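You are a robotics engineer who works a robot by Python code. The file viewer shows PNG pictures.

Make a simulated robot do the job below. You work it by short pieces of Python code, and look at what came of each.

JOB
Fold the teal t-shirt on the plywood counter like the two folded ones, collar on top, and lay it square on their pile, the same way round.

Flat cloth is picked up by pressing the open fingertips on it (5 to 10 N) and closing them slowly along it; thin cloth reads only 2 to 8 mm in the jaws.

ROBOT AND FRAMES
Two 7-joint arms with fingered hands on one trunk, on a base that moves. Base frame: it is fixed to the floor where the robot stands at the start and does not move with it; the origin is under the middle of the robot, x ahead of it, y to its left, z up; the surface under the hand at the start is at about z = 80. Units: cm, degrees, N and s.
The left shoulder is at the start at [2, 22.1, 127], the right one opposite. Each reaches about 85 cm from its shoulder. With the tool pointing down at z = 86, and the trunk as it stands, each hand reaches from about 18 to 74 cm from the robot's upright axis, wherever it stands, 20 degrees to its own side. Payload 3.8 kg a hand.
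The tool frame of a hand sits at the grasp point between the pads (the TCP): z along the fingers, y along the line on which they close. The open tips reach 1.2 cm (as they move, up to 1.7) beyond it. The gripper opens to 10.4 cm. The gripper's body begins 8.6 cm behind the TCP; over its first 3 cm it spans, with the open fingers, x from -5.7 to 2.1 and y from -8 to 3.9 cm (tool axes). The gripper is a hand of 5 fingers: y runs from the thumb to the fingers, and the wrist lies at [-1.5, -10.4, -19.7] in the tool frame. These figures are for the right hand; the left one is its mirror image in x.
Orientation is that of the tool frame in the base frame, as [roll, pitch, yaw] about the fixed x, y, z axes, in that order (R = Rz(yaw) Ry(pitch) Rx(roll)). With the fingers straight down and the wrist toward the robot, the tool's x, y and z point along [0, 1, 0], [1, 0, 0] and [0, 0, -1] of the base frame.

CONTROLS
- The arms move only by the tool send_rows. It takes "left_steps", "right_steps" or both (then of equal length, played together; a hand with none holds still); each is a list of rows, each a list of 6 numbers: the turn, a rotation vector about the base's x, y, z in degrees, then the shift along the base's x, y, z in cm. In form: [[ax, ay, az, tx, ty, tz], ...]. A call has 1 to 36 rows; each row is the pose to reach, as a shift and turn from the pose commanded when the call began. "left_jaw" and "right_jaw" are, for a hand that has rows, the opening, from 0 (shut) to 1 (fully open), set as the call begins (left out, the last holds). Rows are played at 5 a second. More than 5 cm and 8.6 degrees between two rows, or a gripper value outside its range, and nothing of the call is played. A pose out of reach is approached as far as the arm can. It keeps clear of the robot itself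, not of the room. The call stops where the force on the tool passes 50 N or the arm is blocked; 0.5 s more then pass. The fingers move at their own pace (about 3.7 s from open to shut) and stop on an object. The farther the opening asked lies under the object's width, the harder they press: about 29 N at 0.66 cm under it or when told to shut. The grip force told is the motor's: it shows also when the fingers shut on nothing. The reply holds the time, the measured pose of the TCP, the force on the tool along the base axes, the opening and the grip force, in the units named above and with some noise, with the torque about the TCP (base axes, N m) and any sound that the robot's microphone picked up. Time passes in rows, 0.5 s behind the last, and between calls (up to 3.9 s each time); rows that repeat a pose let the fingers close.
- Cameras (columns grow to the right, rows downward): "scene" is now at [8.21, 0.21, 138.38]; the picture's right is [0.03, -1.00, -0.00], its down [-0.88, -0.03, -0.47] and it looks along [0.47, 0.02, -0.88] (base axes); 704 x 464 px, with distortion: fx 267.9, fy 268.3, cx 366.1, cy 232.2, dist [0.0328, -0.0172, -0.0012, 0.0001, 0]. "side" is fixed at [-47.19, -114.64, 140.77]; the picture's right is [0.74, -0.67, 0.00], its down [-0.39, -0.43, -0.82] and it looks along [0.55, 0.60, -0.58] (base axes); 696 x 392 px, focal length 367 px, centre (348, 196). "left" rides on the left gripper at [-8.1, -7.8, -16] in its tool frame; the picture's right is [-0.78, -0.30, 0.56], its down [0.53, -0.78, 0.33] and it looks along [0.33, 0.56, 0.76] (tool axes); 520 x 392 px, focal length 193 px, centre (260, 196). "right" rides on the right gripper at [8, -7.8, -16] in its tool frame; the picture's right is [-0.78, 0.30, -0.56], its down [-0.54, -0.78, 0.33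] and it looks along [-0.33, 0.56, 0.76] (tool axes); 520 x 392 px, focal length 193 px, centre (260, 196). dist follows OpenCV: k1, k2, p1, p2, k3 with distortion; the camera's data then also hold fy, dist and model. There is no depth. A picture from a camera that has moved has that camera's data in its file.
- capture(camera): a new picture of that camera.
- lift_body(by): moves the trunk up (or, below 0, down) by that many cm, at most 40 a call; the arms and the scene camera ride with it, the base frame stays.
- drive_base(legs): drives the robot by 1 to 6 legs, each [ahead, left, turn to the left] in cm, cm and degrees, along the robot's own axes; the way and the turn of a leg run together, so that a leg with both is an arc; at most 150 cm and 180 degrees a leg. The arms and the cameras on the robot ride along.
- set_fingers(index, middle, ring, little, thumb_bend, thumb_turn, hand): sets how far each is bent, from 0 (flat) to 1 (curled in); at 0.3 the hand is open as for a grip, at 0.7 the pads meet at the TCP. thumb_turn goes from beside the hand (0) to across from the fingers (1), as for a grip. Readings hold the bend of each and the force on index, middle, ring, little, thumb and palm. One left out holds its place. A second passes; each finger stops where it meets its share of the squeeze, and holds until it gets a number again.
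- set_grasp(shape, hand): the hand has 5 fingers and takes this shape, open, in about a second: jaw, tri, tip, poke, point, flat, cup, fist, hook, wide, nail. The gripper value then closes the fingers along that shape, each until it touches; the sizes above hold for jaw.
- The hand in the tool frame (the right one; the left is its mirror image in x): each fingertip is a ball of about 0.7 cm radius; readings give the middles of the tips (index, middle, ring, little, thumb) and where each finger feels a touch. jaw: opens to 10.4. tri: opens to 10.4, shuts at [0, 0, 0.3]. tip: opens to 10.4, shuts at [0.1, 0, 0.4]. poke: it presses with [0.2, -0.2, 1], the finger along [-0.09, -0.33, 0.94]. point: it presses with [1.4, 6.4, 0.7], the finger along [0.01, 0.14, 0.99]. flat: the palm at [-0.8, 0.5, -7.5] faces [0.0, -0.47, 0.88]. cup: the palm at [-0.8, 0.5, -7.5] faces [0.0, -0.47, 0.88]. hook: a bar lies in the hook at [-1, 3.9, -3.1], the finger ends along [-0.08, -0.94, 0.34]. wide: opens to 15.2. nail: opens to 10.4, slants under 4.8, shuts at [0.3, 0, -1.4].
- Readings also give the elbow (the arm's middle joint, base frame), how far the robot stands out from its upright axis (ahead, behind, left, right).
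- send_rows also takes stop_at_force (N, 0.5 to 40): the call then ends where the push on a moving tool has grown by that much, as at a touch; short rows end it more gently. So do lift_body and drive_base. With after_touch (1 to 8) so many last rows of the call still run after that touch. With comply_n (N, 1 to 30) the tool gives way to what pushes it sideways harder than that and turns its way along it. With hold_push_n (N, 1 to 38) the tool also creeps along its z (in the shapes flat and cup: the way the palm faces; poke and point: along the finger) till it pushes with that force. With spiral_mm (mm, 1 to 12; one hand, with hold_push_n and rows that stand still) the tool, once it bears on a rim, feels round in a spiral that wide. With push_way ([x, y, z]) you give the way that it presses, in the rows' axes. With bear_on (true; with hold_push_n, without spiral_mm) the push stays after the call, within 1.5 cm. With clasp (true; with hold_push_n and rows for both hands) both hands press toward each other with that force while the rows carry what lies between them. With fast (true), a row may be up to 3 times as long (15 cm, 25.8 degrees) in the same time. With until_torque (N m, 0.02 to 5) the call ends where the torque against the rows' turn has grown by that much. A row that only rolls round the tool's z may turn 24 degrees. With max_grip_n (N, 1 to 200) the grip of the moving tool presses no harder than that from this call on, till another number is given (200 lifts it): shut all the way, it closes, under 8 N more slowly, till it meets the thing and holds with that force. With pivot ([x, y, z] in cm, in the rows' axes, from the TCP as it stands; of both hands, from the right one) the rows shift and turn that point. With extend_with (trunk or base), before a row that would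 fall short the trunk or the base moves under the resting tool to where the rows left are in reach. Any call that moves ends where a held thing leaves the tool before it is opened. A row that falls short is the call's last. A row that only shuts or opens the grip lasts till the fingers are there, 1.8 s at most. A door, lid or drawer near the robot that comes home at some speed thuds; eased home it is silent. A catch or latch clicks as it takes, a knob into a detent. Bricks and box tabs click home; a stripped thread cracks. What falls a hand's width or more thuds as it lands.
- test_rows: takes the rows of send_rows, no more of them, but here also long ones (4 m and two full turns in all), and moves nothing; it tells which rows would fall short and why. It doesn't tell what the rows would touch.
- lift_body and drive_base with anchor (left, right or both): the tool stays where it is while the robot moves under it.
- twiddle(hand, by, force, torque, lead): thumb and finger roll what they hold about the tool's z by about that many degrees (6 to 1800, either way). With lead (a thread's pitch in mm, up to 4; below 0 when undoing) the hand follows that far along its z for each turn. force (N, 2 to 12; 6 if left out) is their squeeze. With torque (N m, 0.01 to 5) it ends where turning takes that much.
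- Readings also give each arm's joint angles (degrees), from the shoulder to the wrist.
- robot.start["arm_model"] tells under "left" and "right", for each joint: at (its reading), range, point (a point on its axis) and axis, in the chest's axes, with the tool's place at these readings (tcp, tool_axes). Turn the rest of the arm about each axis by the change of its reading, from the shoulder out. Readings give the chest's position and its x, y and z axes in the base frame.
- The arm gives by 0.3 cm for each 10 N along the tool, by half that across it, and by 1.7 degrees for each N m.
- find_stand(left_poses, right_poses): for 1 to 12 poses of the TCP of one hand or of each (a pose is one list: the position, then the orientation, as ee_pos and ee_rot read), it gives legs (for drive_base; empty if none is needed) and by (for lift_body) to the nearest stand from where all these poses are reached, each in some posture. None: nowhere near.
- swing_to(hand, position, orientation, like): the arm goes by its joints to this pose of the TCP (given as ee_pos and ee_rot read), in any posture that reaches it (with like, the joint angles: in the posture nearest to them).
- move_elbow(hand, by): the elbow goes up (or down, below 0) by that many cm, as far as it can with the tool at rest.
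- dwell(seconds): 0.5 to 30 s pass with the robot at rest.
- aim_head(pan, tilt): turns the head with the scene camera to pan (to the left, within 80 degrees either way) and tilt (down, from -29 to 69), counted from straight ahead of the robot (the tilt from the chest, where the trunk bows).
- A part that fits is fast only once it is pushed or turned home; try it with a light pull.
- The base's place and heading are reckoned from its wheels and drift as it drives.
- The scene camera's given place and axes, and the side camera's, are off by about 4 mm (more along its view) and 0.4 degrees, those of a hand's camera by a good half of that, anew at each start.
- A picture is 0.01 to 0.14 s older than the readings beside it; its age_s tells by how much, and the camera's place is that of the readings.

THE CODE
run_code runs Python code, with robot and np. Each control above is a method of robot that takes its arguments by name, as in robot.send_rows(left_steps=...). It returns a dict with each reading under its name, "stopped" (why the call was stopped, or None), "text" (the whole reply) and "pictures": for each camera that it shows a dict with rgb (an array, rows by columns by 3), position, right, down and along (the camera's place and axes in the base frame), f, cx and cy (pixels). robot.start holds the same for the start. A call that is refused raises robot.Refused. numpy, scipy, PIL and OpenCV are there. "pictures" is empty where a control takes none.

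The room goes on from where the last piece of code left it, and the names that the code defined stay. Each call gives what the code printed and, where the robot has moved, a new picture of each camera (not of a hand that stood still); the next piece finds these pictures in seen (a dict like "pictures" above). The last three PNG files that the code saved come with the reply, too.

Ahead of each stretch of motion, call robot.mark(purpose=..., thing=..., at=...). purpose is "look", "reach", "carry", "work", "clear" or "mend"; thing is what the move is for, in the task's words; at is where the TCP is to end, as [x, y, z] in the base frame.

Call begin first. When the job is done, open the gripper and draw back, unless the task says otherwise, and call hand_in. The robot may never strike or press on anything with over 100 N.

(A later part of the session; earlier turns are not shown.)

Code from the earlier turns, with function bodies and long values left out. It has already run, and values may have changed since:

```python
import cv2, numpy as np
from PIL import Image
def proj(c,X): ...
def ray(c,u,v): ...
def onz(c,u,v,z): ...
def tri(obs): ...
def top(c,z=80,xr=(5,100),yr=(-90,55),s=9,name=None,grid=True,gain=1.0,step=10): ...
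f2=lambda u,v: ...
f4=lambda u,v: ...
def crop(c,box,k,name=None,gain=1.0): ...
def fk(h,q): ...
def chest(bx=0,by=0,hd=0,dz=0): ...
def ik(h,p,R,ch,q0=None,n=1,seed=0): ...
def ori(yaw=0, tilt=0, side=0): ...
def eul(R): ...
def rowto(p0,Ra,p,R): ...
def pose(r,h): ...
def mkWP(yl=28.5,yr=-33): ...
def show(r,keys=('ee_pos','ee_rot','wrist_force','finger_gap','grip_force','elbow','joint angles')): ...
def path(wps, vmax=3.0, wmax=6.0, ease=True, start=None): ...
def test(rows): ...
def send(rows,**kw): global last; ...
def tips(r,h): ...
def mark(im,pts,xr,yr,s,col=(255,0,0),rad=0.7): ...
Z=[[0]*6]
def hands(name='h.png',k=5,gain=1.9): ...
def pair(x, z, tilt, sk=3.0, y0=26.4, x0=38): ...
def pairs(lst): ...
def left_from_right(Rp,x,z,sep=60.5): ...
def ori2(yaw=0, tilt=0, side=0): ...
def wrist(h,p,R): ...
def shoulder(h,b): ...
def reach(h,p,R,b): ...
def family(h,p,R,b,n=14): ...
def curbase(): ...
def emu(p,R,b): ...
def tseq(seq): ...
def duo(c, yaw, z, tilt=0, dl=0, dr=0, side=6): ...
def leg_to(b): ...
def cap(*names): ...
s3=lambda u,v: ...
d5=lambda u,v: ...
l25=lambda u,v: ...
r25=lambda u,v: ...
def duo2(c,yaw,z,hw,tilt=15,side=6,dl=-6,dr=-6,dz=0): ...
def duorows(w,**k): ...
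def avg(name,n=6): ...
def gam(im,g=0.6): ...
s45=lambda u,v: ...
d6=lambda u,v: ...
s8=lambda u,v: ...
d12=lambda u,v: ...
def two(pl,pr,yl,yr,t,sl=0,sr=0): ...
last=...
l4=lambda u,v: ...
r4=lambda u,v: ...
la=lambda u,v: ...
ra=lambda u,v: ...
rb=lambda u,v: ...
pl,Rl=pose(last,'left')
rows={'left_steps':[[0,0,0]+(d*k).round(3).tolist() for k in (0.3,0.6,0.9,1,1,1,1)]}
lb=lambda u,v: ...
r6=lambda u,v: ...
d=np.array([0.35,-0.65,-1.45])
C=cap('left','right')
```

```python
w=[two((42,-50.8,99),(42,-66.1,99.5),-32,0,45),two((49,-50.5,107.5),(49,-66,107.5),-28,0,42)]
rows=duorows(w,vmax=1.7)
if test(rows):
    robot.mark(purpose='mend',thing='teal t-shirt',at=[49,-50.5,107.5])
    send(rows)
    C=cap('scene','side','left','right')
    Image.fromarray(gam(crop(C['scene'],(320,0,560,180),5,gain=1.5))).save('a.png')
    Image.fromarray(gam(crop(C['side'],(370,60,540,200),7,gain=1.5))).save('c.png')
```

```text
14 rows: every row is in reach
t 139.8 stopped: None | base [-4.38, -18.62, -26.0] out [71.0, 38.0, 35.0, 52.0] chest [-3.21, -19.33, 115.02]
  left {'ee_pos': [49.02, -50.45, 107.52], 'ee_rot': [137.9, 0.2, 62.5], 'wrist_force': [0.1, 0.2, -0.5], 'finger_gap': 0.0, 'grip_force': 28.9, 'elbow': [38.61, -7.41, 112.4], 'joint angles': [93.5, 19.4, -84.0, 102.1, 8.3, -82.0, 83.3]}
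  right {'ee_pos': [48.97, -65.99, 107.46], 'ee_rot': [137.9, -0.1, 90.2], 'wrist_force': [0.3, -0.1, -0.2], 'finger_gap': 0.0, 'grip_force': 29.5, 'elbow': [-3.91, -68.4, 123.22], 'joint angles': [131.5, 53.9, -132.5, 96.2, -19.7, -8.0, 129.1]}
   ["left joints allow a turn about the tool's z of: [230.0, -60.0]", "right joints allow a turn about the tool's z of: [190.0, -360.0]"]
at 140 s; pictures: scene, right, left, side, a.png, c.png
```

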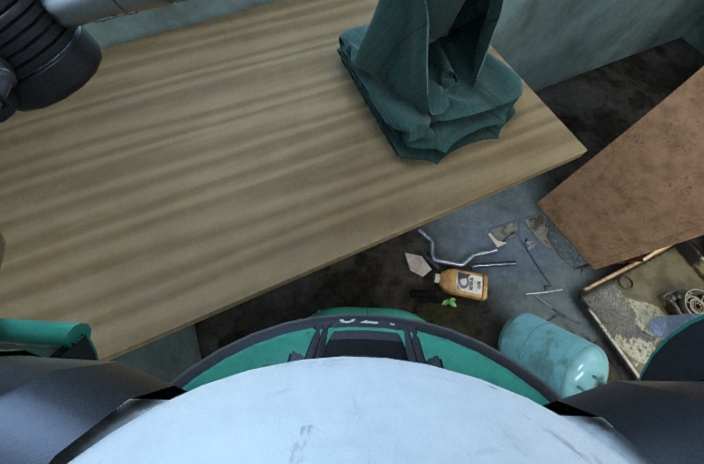

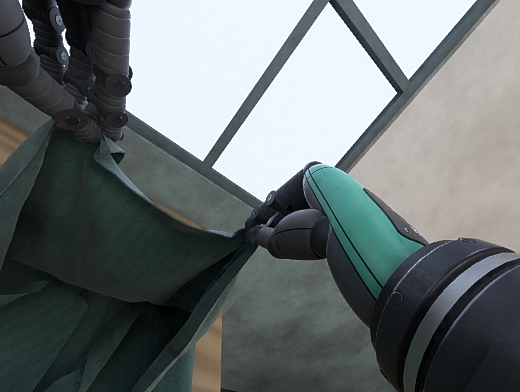

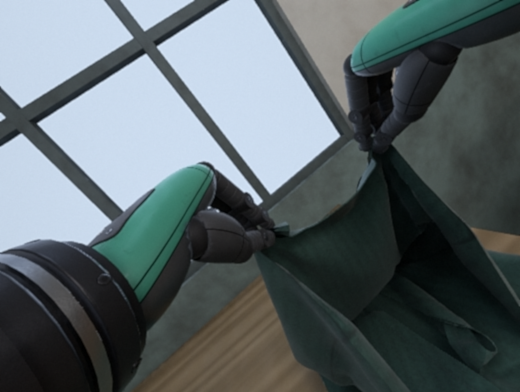

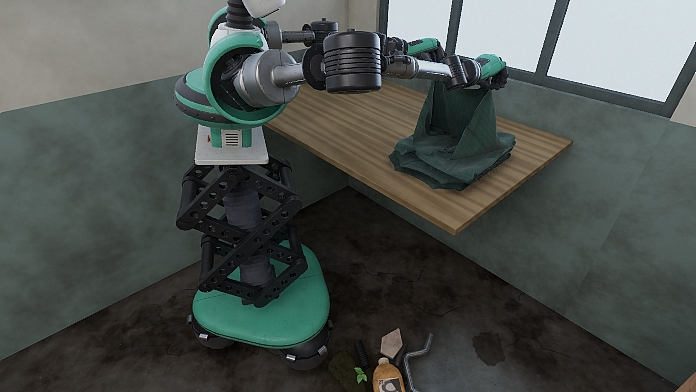

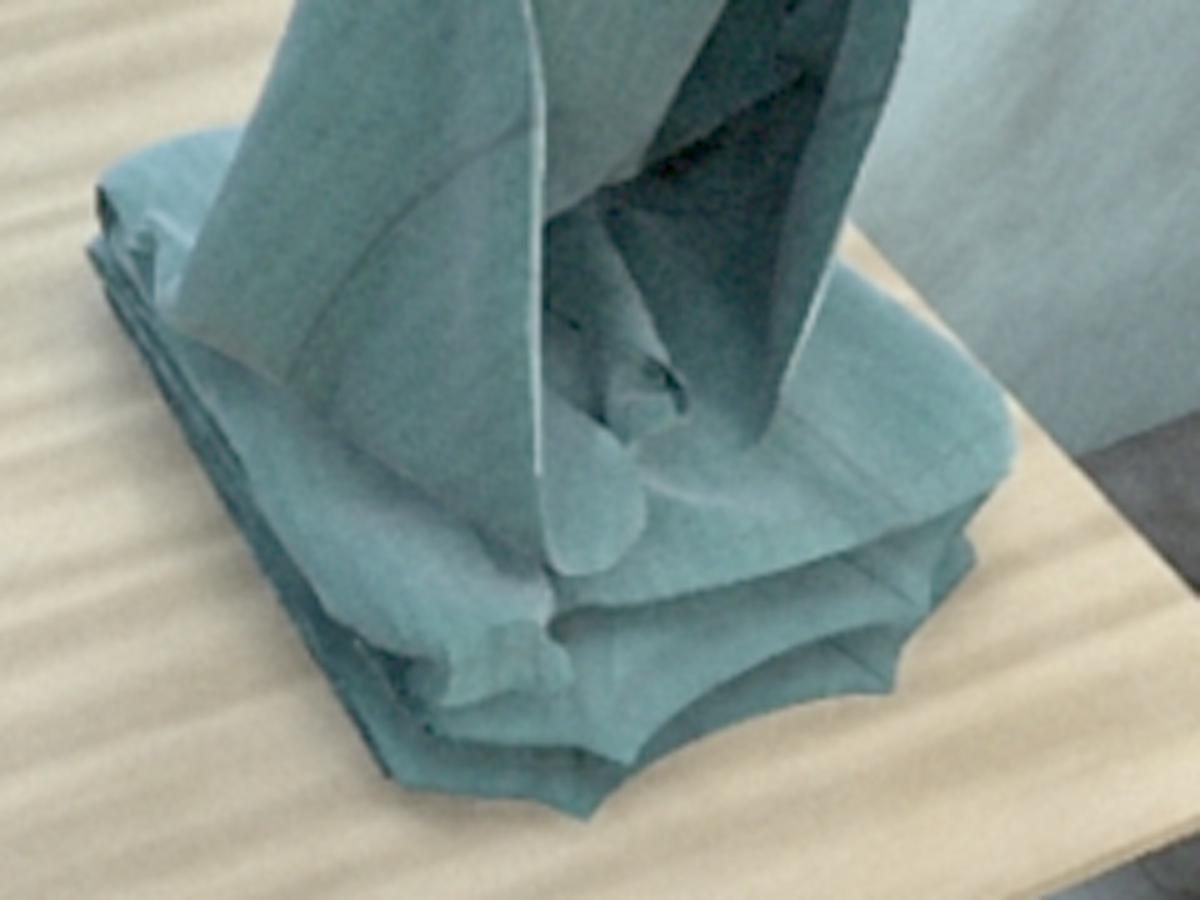

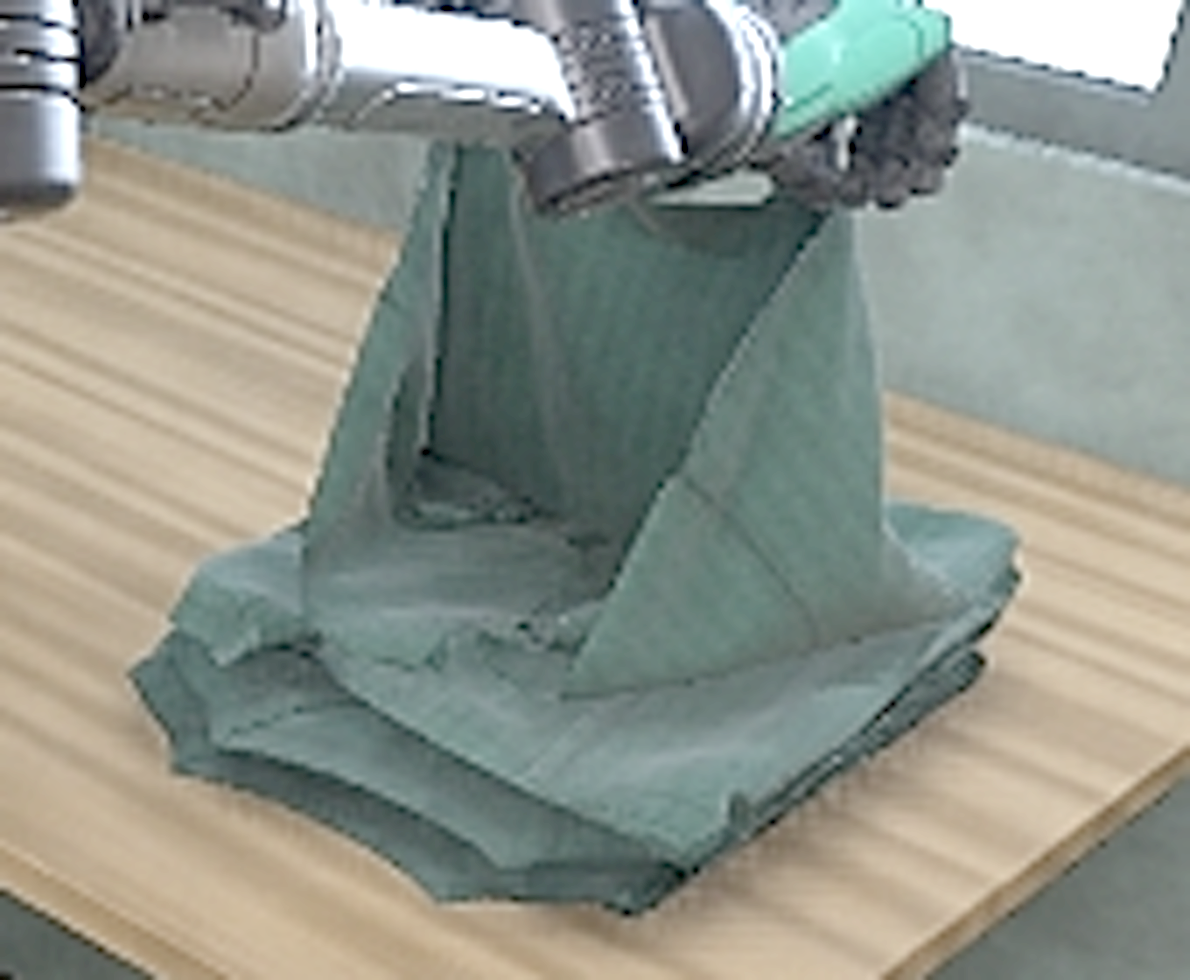

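```python
C=cap('scene','side','left','right')
show(last)
from PIL import Image
Image.fromarray(gam(C['scene']['rgb'])).resize((1408,928),Image.LANCZOS).save('a.png')
Image.fromarray(np.hstack([gam(C['left']['rgb']),gam(C['right']['rgb'])])).resize((1560,588),Image.LANCZOS).save('b.png')
Image.fromarray(gam(C['side']['rgb'])).resize((1392,784),Image.LANCZOS).save('c.png')
```

```text
t 139.8 stopped: None | base [-4.38, -18.62, -26.0] out [71.0, 38.0, 35.0, 52.0] chest [-3.21, -19.33, 115.02]
  left {'ee_pos': [49.02, -50.45, 107.52], 'ee_rot': [137.9, 0.2, 62.5], 'wrist_force': [0.1, 0.2, -0.5], 'finger_gap': 0.0, 'grip_force': 28.9, 'elbow': [38.61, -7.41, 112.4], 'joint angles': [93.5, 19.4, -84.0, 102.1, 8.3, -82.0, 83.3]}
  right {'ee_pos': [48.97, -65.99, 107.46], 'ee_rot': [137.9, -0.1, 90.2], 'wrist_force': [0.3, -0.1, -0.2], 'finger_gap': 0.0, 'grip_force': 29.5, 'elbow': [-3.91, -68.4, 123.22], 'joint angles': [131.5, 53.9, -132.5, 96.2, -19.7, -8.0, 129.1]}
   ["left joints allow a turn about the tool's z of: [230.0, -60.0]", "right joints allow a turn about the tool's z of: [190.0, -360.0]"]
at 141 s; pictures: a.png, b.png, c.png
```

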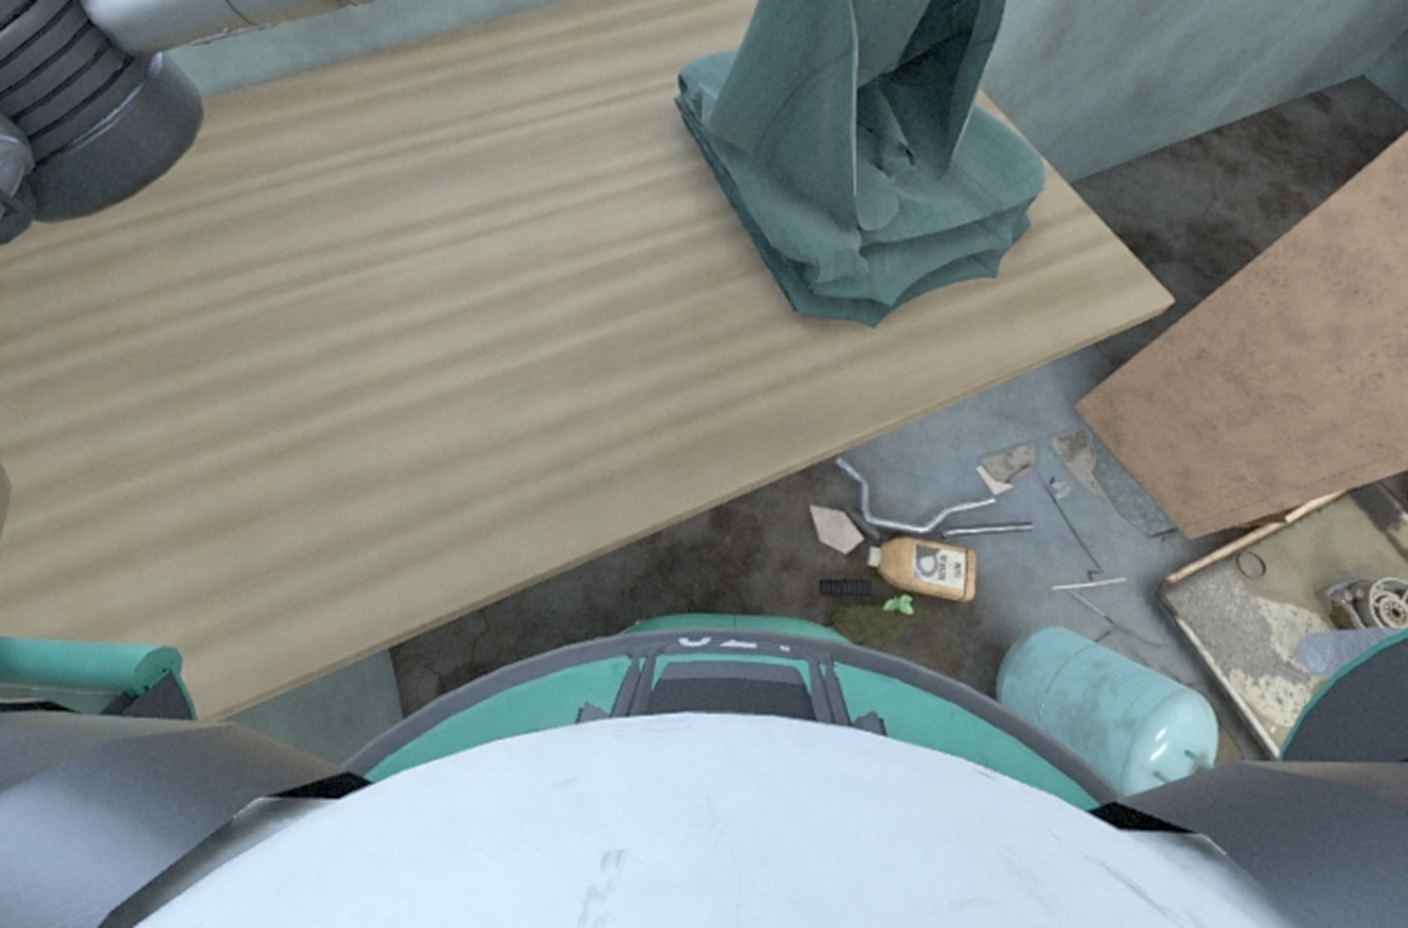

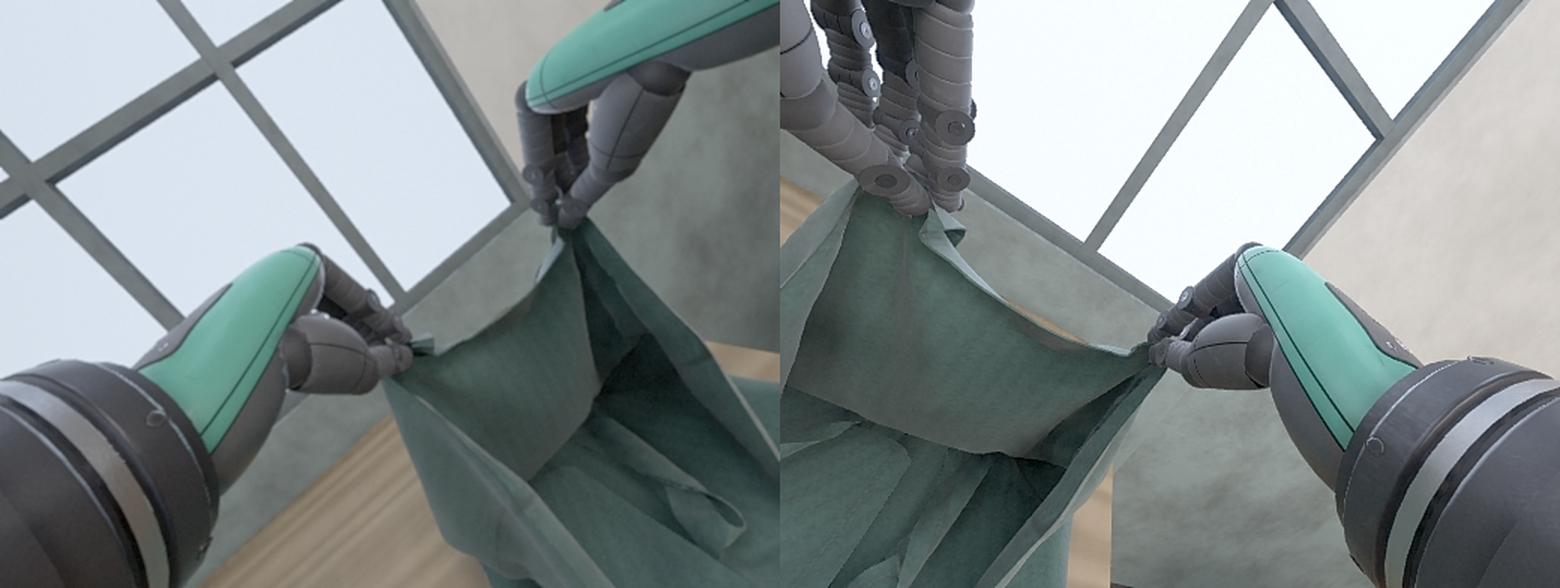

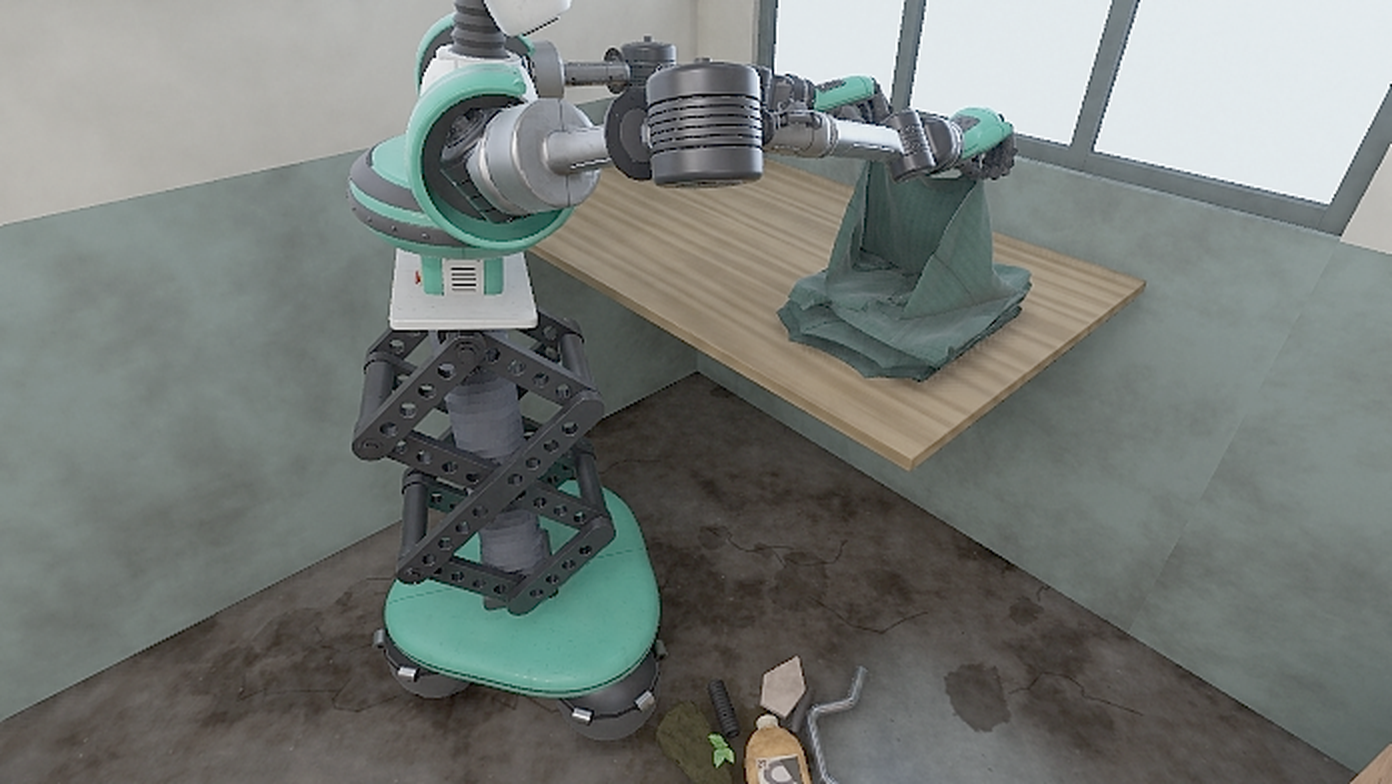

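```python
S=avg('scene');D=avg('side')
print(type(S))
Image.fromarray(gam(crop(S,(325,0,545,175),6))).save('a.png')
Image.fromarray(gam(crop(D,(375,55,535,200),7))).save('b.png')
Image.fromarray(gam(top(S,85.5,(25,80),(-82,-35),20,step=5))).save('c.png')
```

```text
<class 'dict'>
at 141 s; pictures: a.png, b.png, c.png
```

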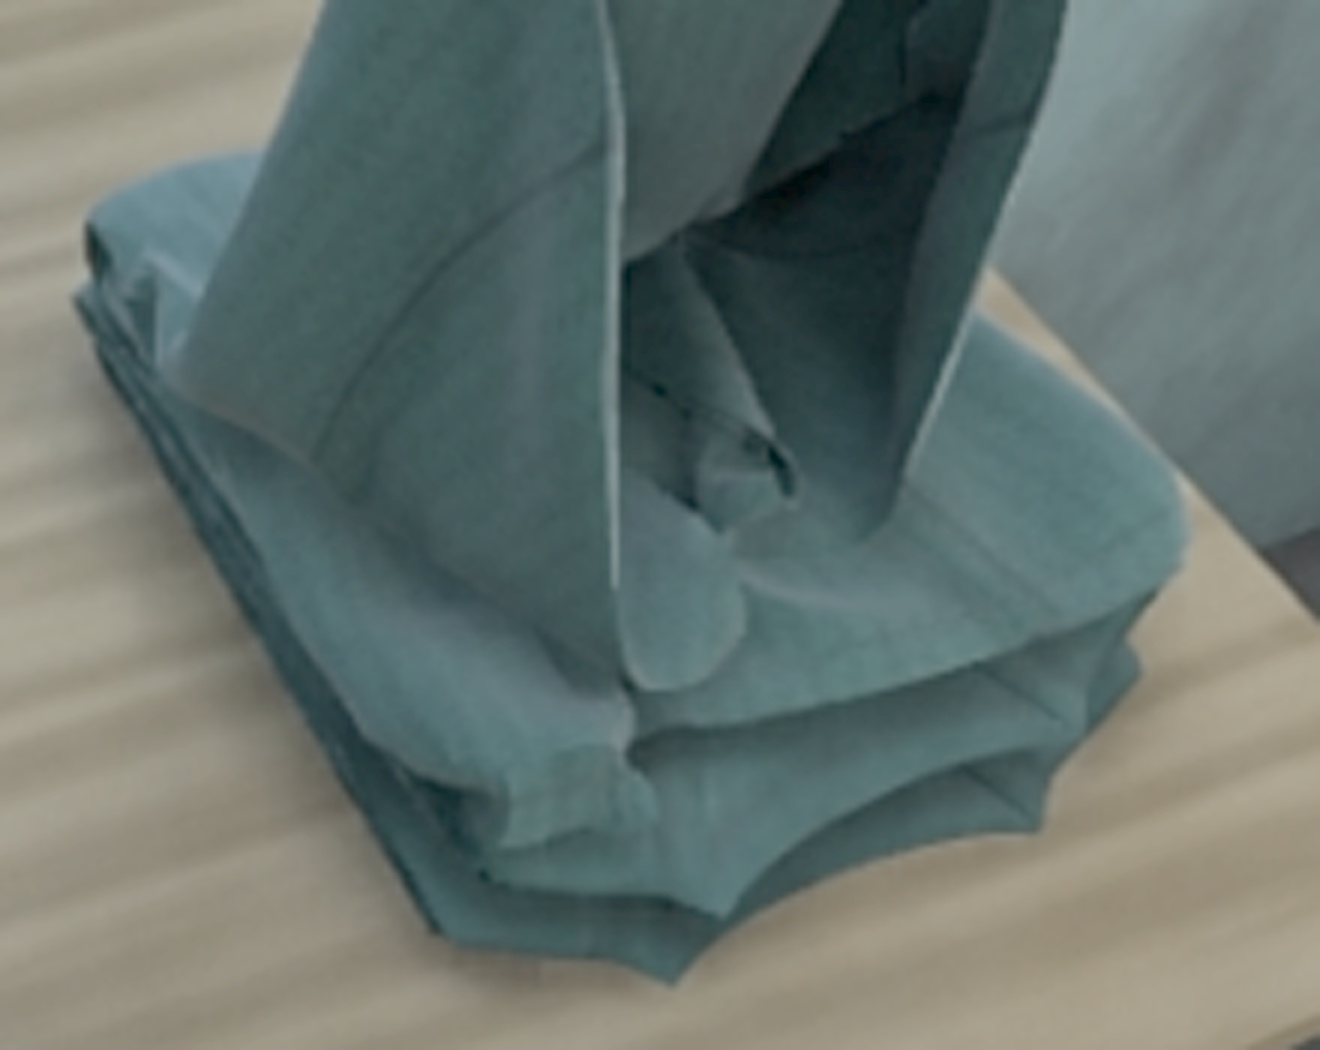

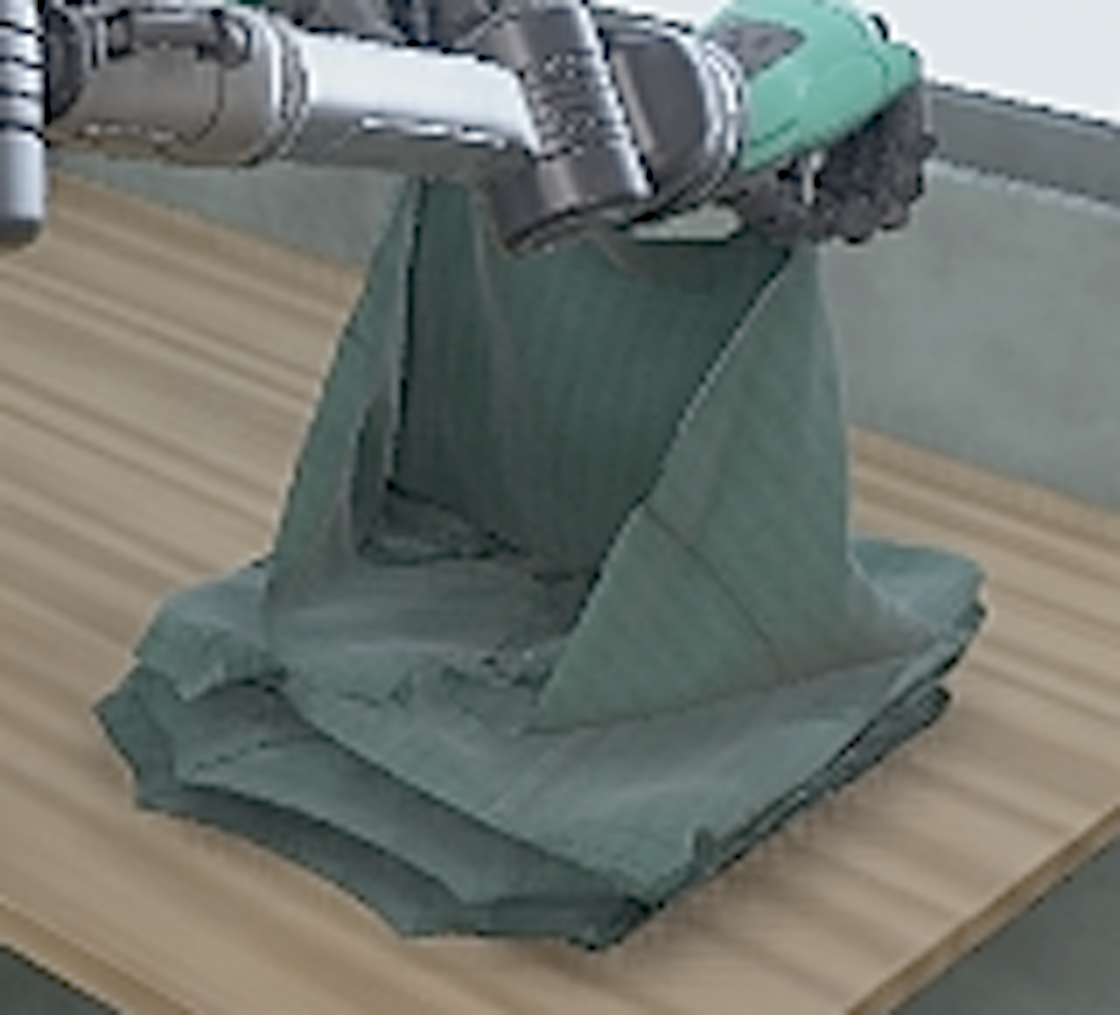

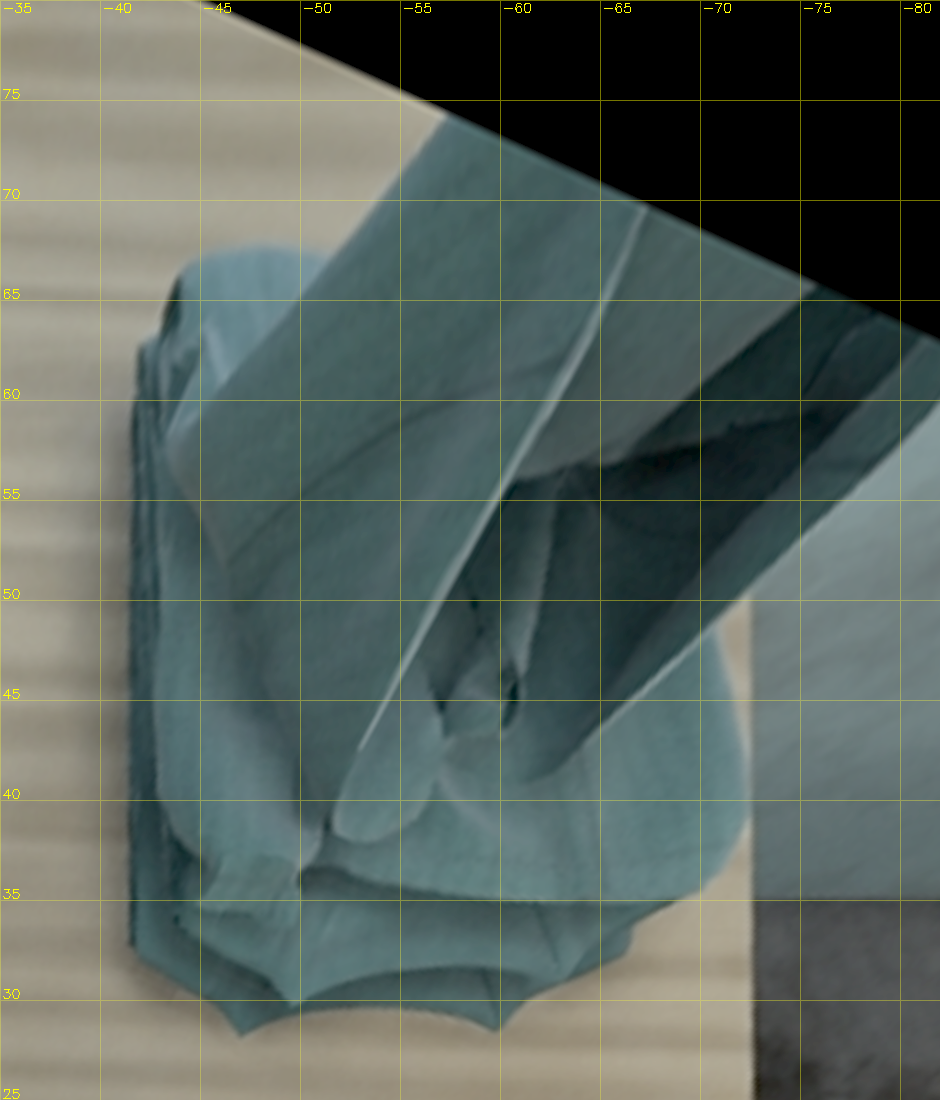

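```python
print('Ltouch',tri([(S,428.3,113.3),(D,414.3,150.7)]))
print('Rtouch',tri([(S,472.5,88.3),(D,450.4,159)]))
print('Rsh',tri([(S,496.7,20.3),(D,466.4,126.9)]))
for g,yl,yr in ((6,-38,20),(5,-42,25),(4,-45,30),(3,-50,35)):
    c=-58.7
    w=[two((47.5,c+g/2,107.5),(47.5,c-g/2,107.5),yl,yr,42),two((42,c+g/2,98),(42,c-g/2,98),yl,yr,44)]
    print(g,yl,yr);test(duorows(w,vmax=2.0))
Image.fromarray(gam(top(robot.start['pictures']['scene'],80.3,(15,100),(-85,50),9))).save('a.png')
```

```text
Ltouch (array([ 39.14, -51.5 ,  84.93]), [0.18, 0.18])
Rtouch (array([ 41.64, -62.98,  85.19]), [0.43, 0.43])
Rsh (array([ 44.15, -64.85,  95.67]), [0.35, 0.35])
6 -38 20
11 rows: every row is in reach
5 -42 25
12 rows: every row is in reach
4 -45 30
13 rows: every row is in reach
3 -50 35
14 rows: every row is in reach
at 141 s; pictures: scene, side, a.png
```

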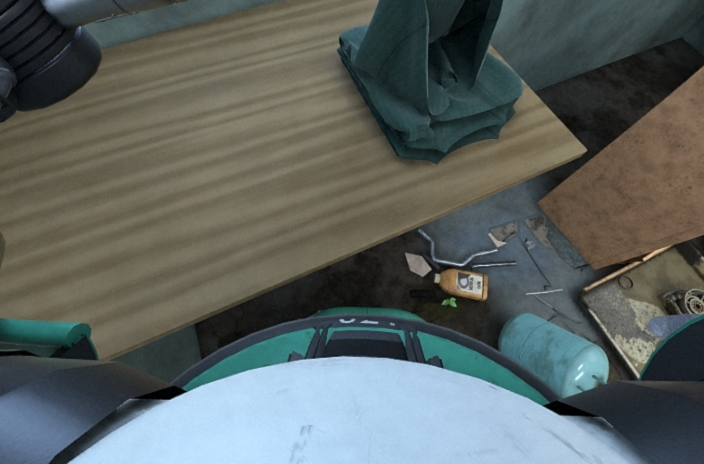

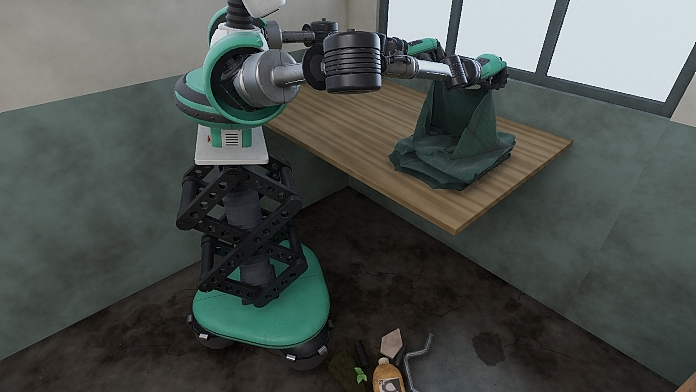

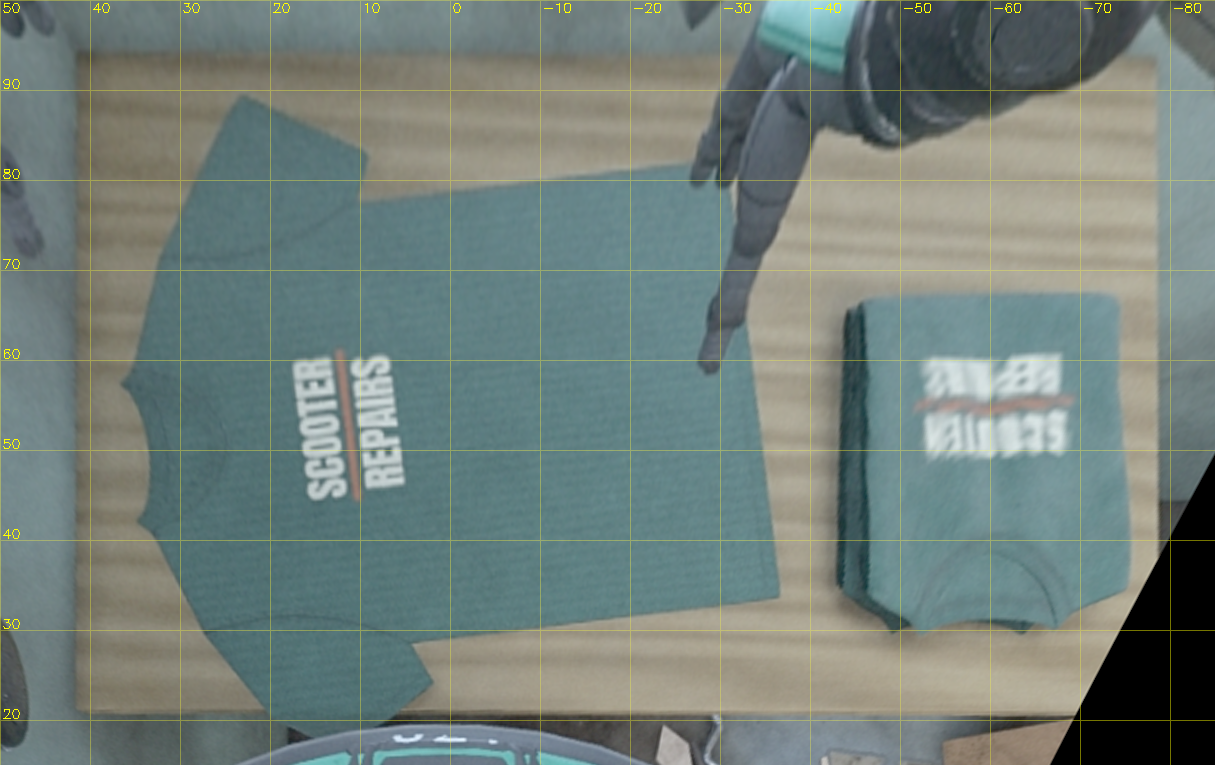

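```python
w=[two((49,-57,107),(49,-66.3,107.5),-40,16,42),
   two((47.5,-60,104.5),(48.5,-66.6,107.3),-44,20,42),
   two((43.5,-60,98.5),(47.5,-66.6,107),-44,20,42)]
rows=duorows(w,vmax=1.6,wmax=4.5)
if test(rows):
    robot.mark(purpose='mend',thing='teal t-shirt: tuck the left sleeve under',at=[43.5,-60,98.5])
    send(rows)
    C=cap('scene','side','left','right')
    Image.fromarray(gam(crop(C['scene'],(325,0,545,175),5))).save('a.png')
    Image.fromarray(gam(crop(C['side'],(375,55,535,200),6))).save('b.png')
```

```text
14 rows: every row is in reach
t 143.6 stopped: None | base [-4.37, -18.62, -26.0] out [71.0, 38.0, 34.0, 52.0] chest [-3.14, -19.37, 114.78]
  left {'ee_pos': [43.51, -60.08, 98.53], 'ee_rot': [138.1, 0.1, 45.9], 'wrist_force': [0.2, 0.1, -0.1], 'finger_gap': 0.0, 'grip_force': 29.4, 'elbow': [36.6, -12.3, 108.11], 'joint angles': [86.4, 9.0, -90.4, 90.2, -0.5, -63.4, 87.0]}
  right {'ee_pos': [47.56, -66.63, 107.01], 'ee_rot': [137.9, 0.1, 109.7], 'wrist_force': [0.2, -0.3, -0.2], 'finger_gap': 0.0, 'grip_force': 29.0, 'elbow': [-4.2, -69.8, 115.31], 'joint angles': [103.0, 59.7, -95.7, 81.8, -20.3, 25.4, 110.2]}
   ["left joints allow a turn about the tool's z of: [150.0, -90.0]", "right joints allow a turn about the tool's z of: [30.0, -70.0]"]
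at 144 s; pictures: scene, right, left, side, a.png, b.png
```

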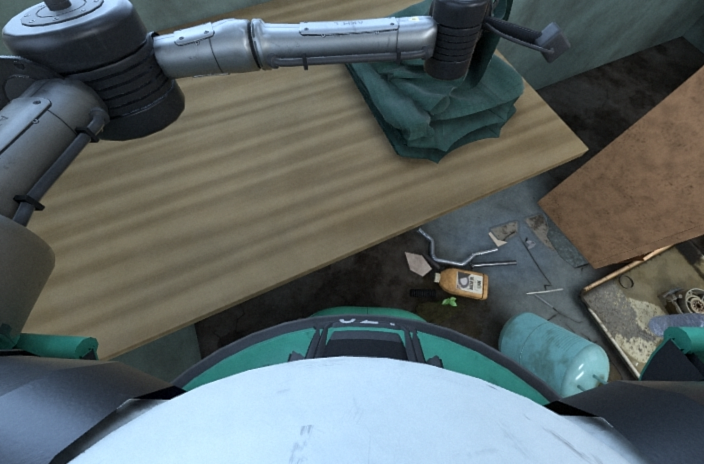

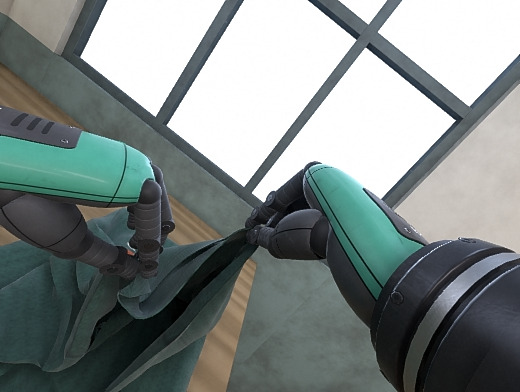

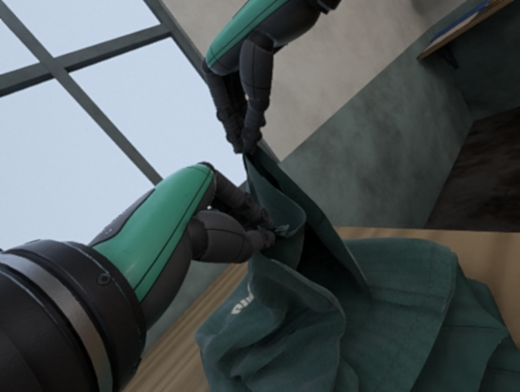

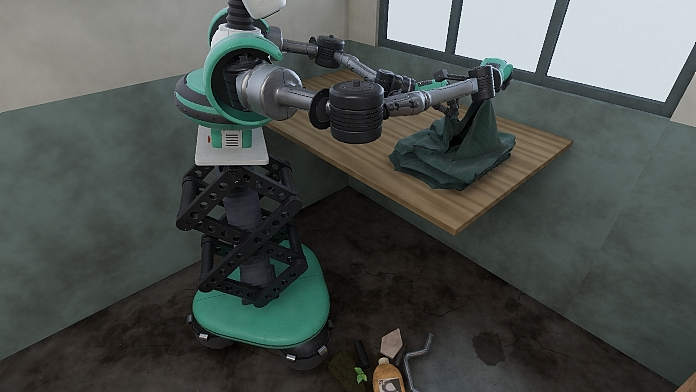

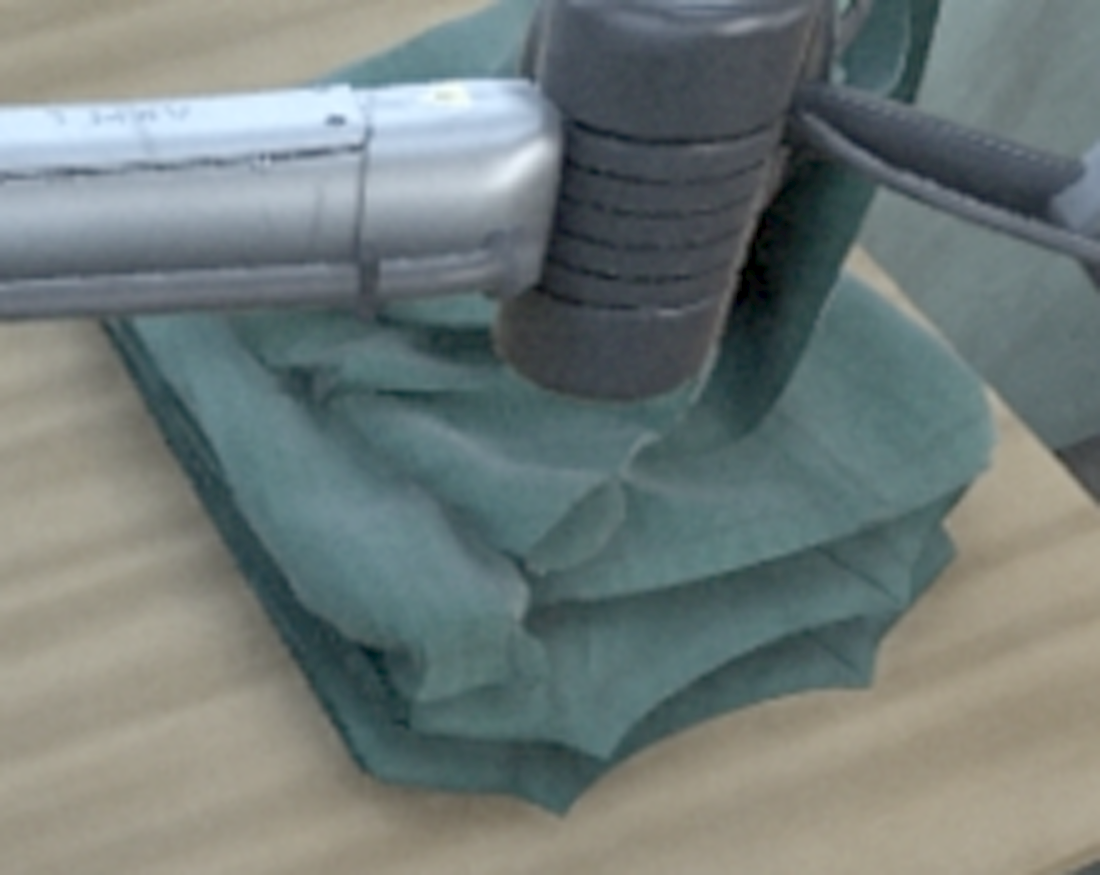

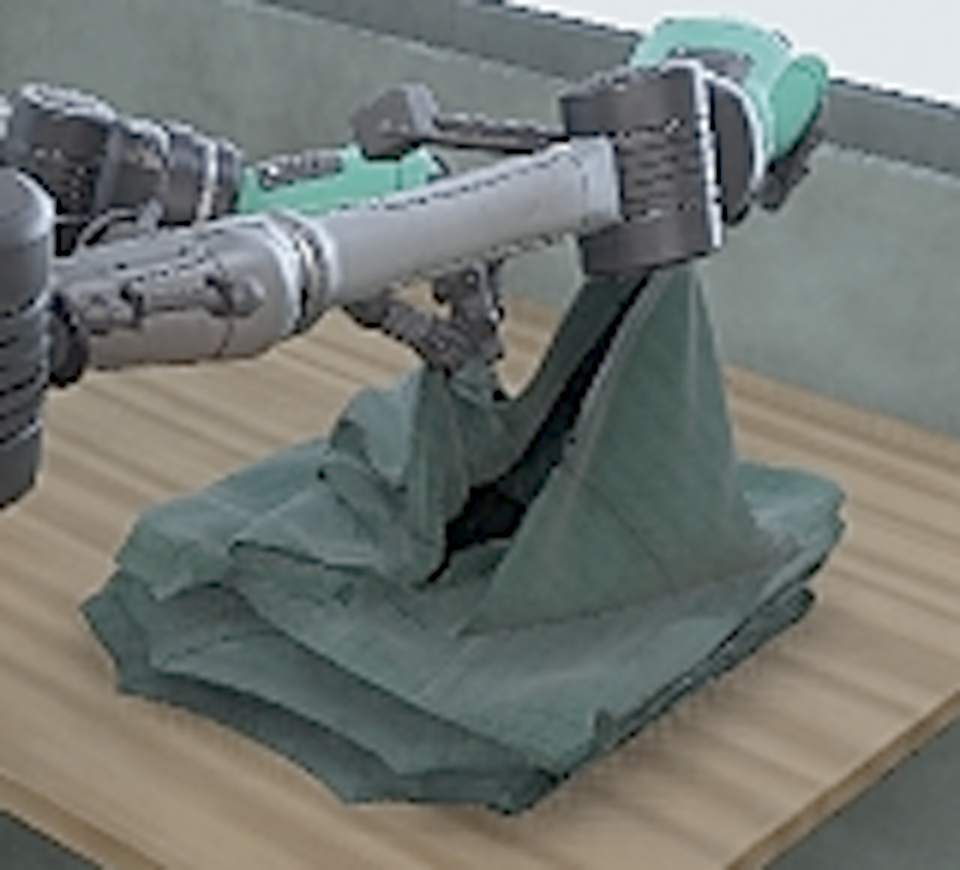

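```python
A=avg('left');B=avg('right')
Image.fromarray(gam(crop(A,(170,130,520,392),4,gain=1.3))).save('a.png')
Image.fromarray(gam(crop(B,(0,170,300,392),4))).save('b.png')
print('inner fold',tri([(C['side'],375+428/6,55+585/6),(A,333,352)]))
```

```text
inner fold (array([ 44.75, -58.22,  83.81]), [1.57, 1.57])
at 144 s; pictures: a.png, b.png
```

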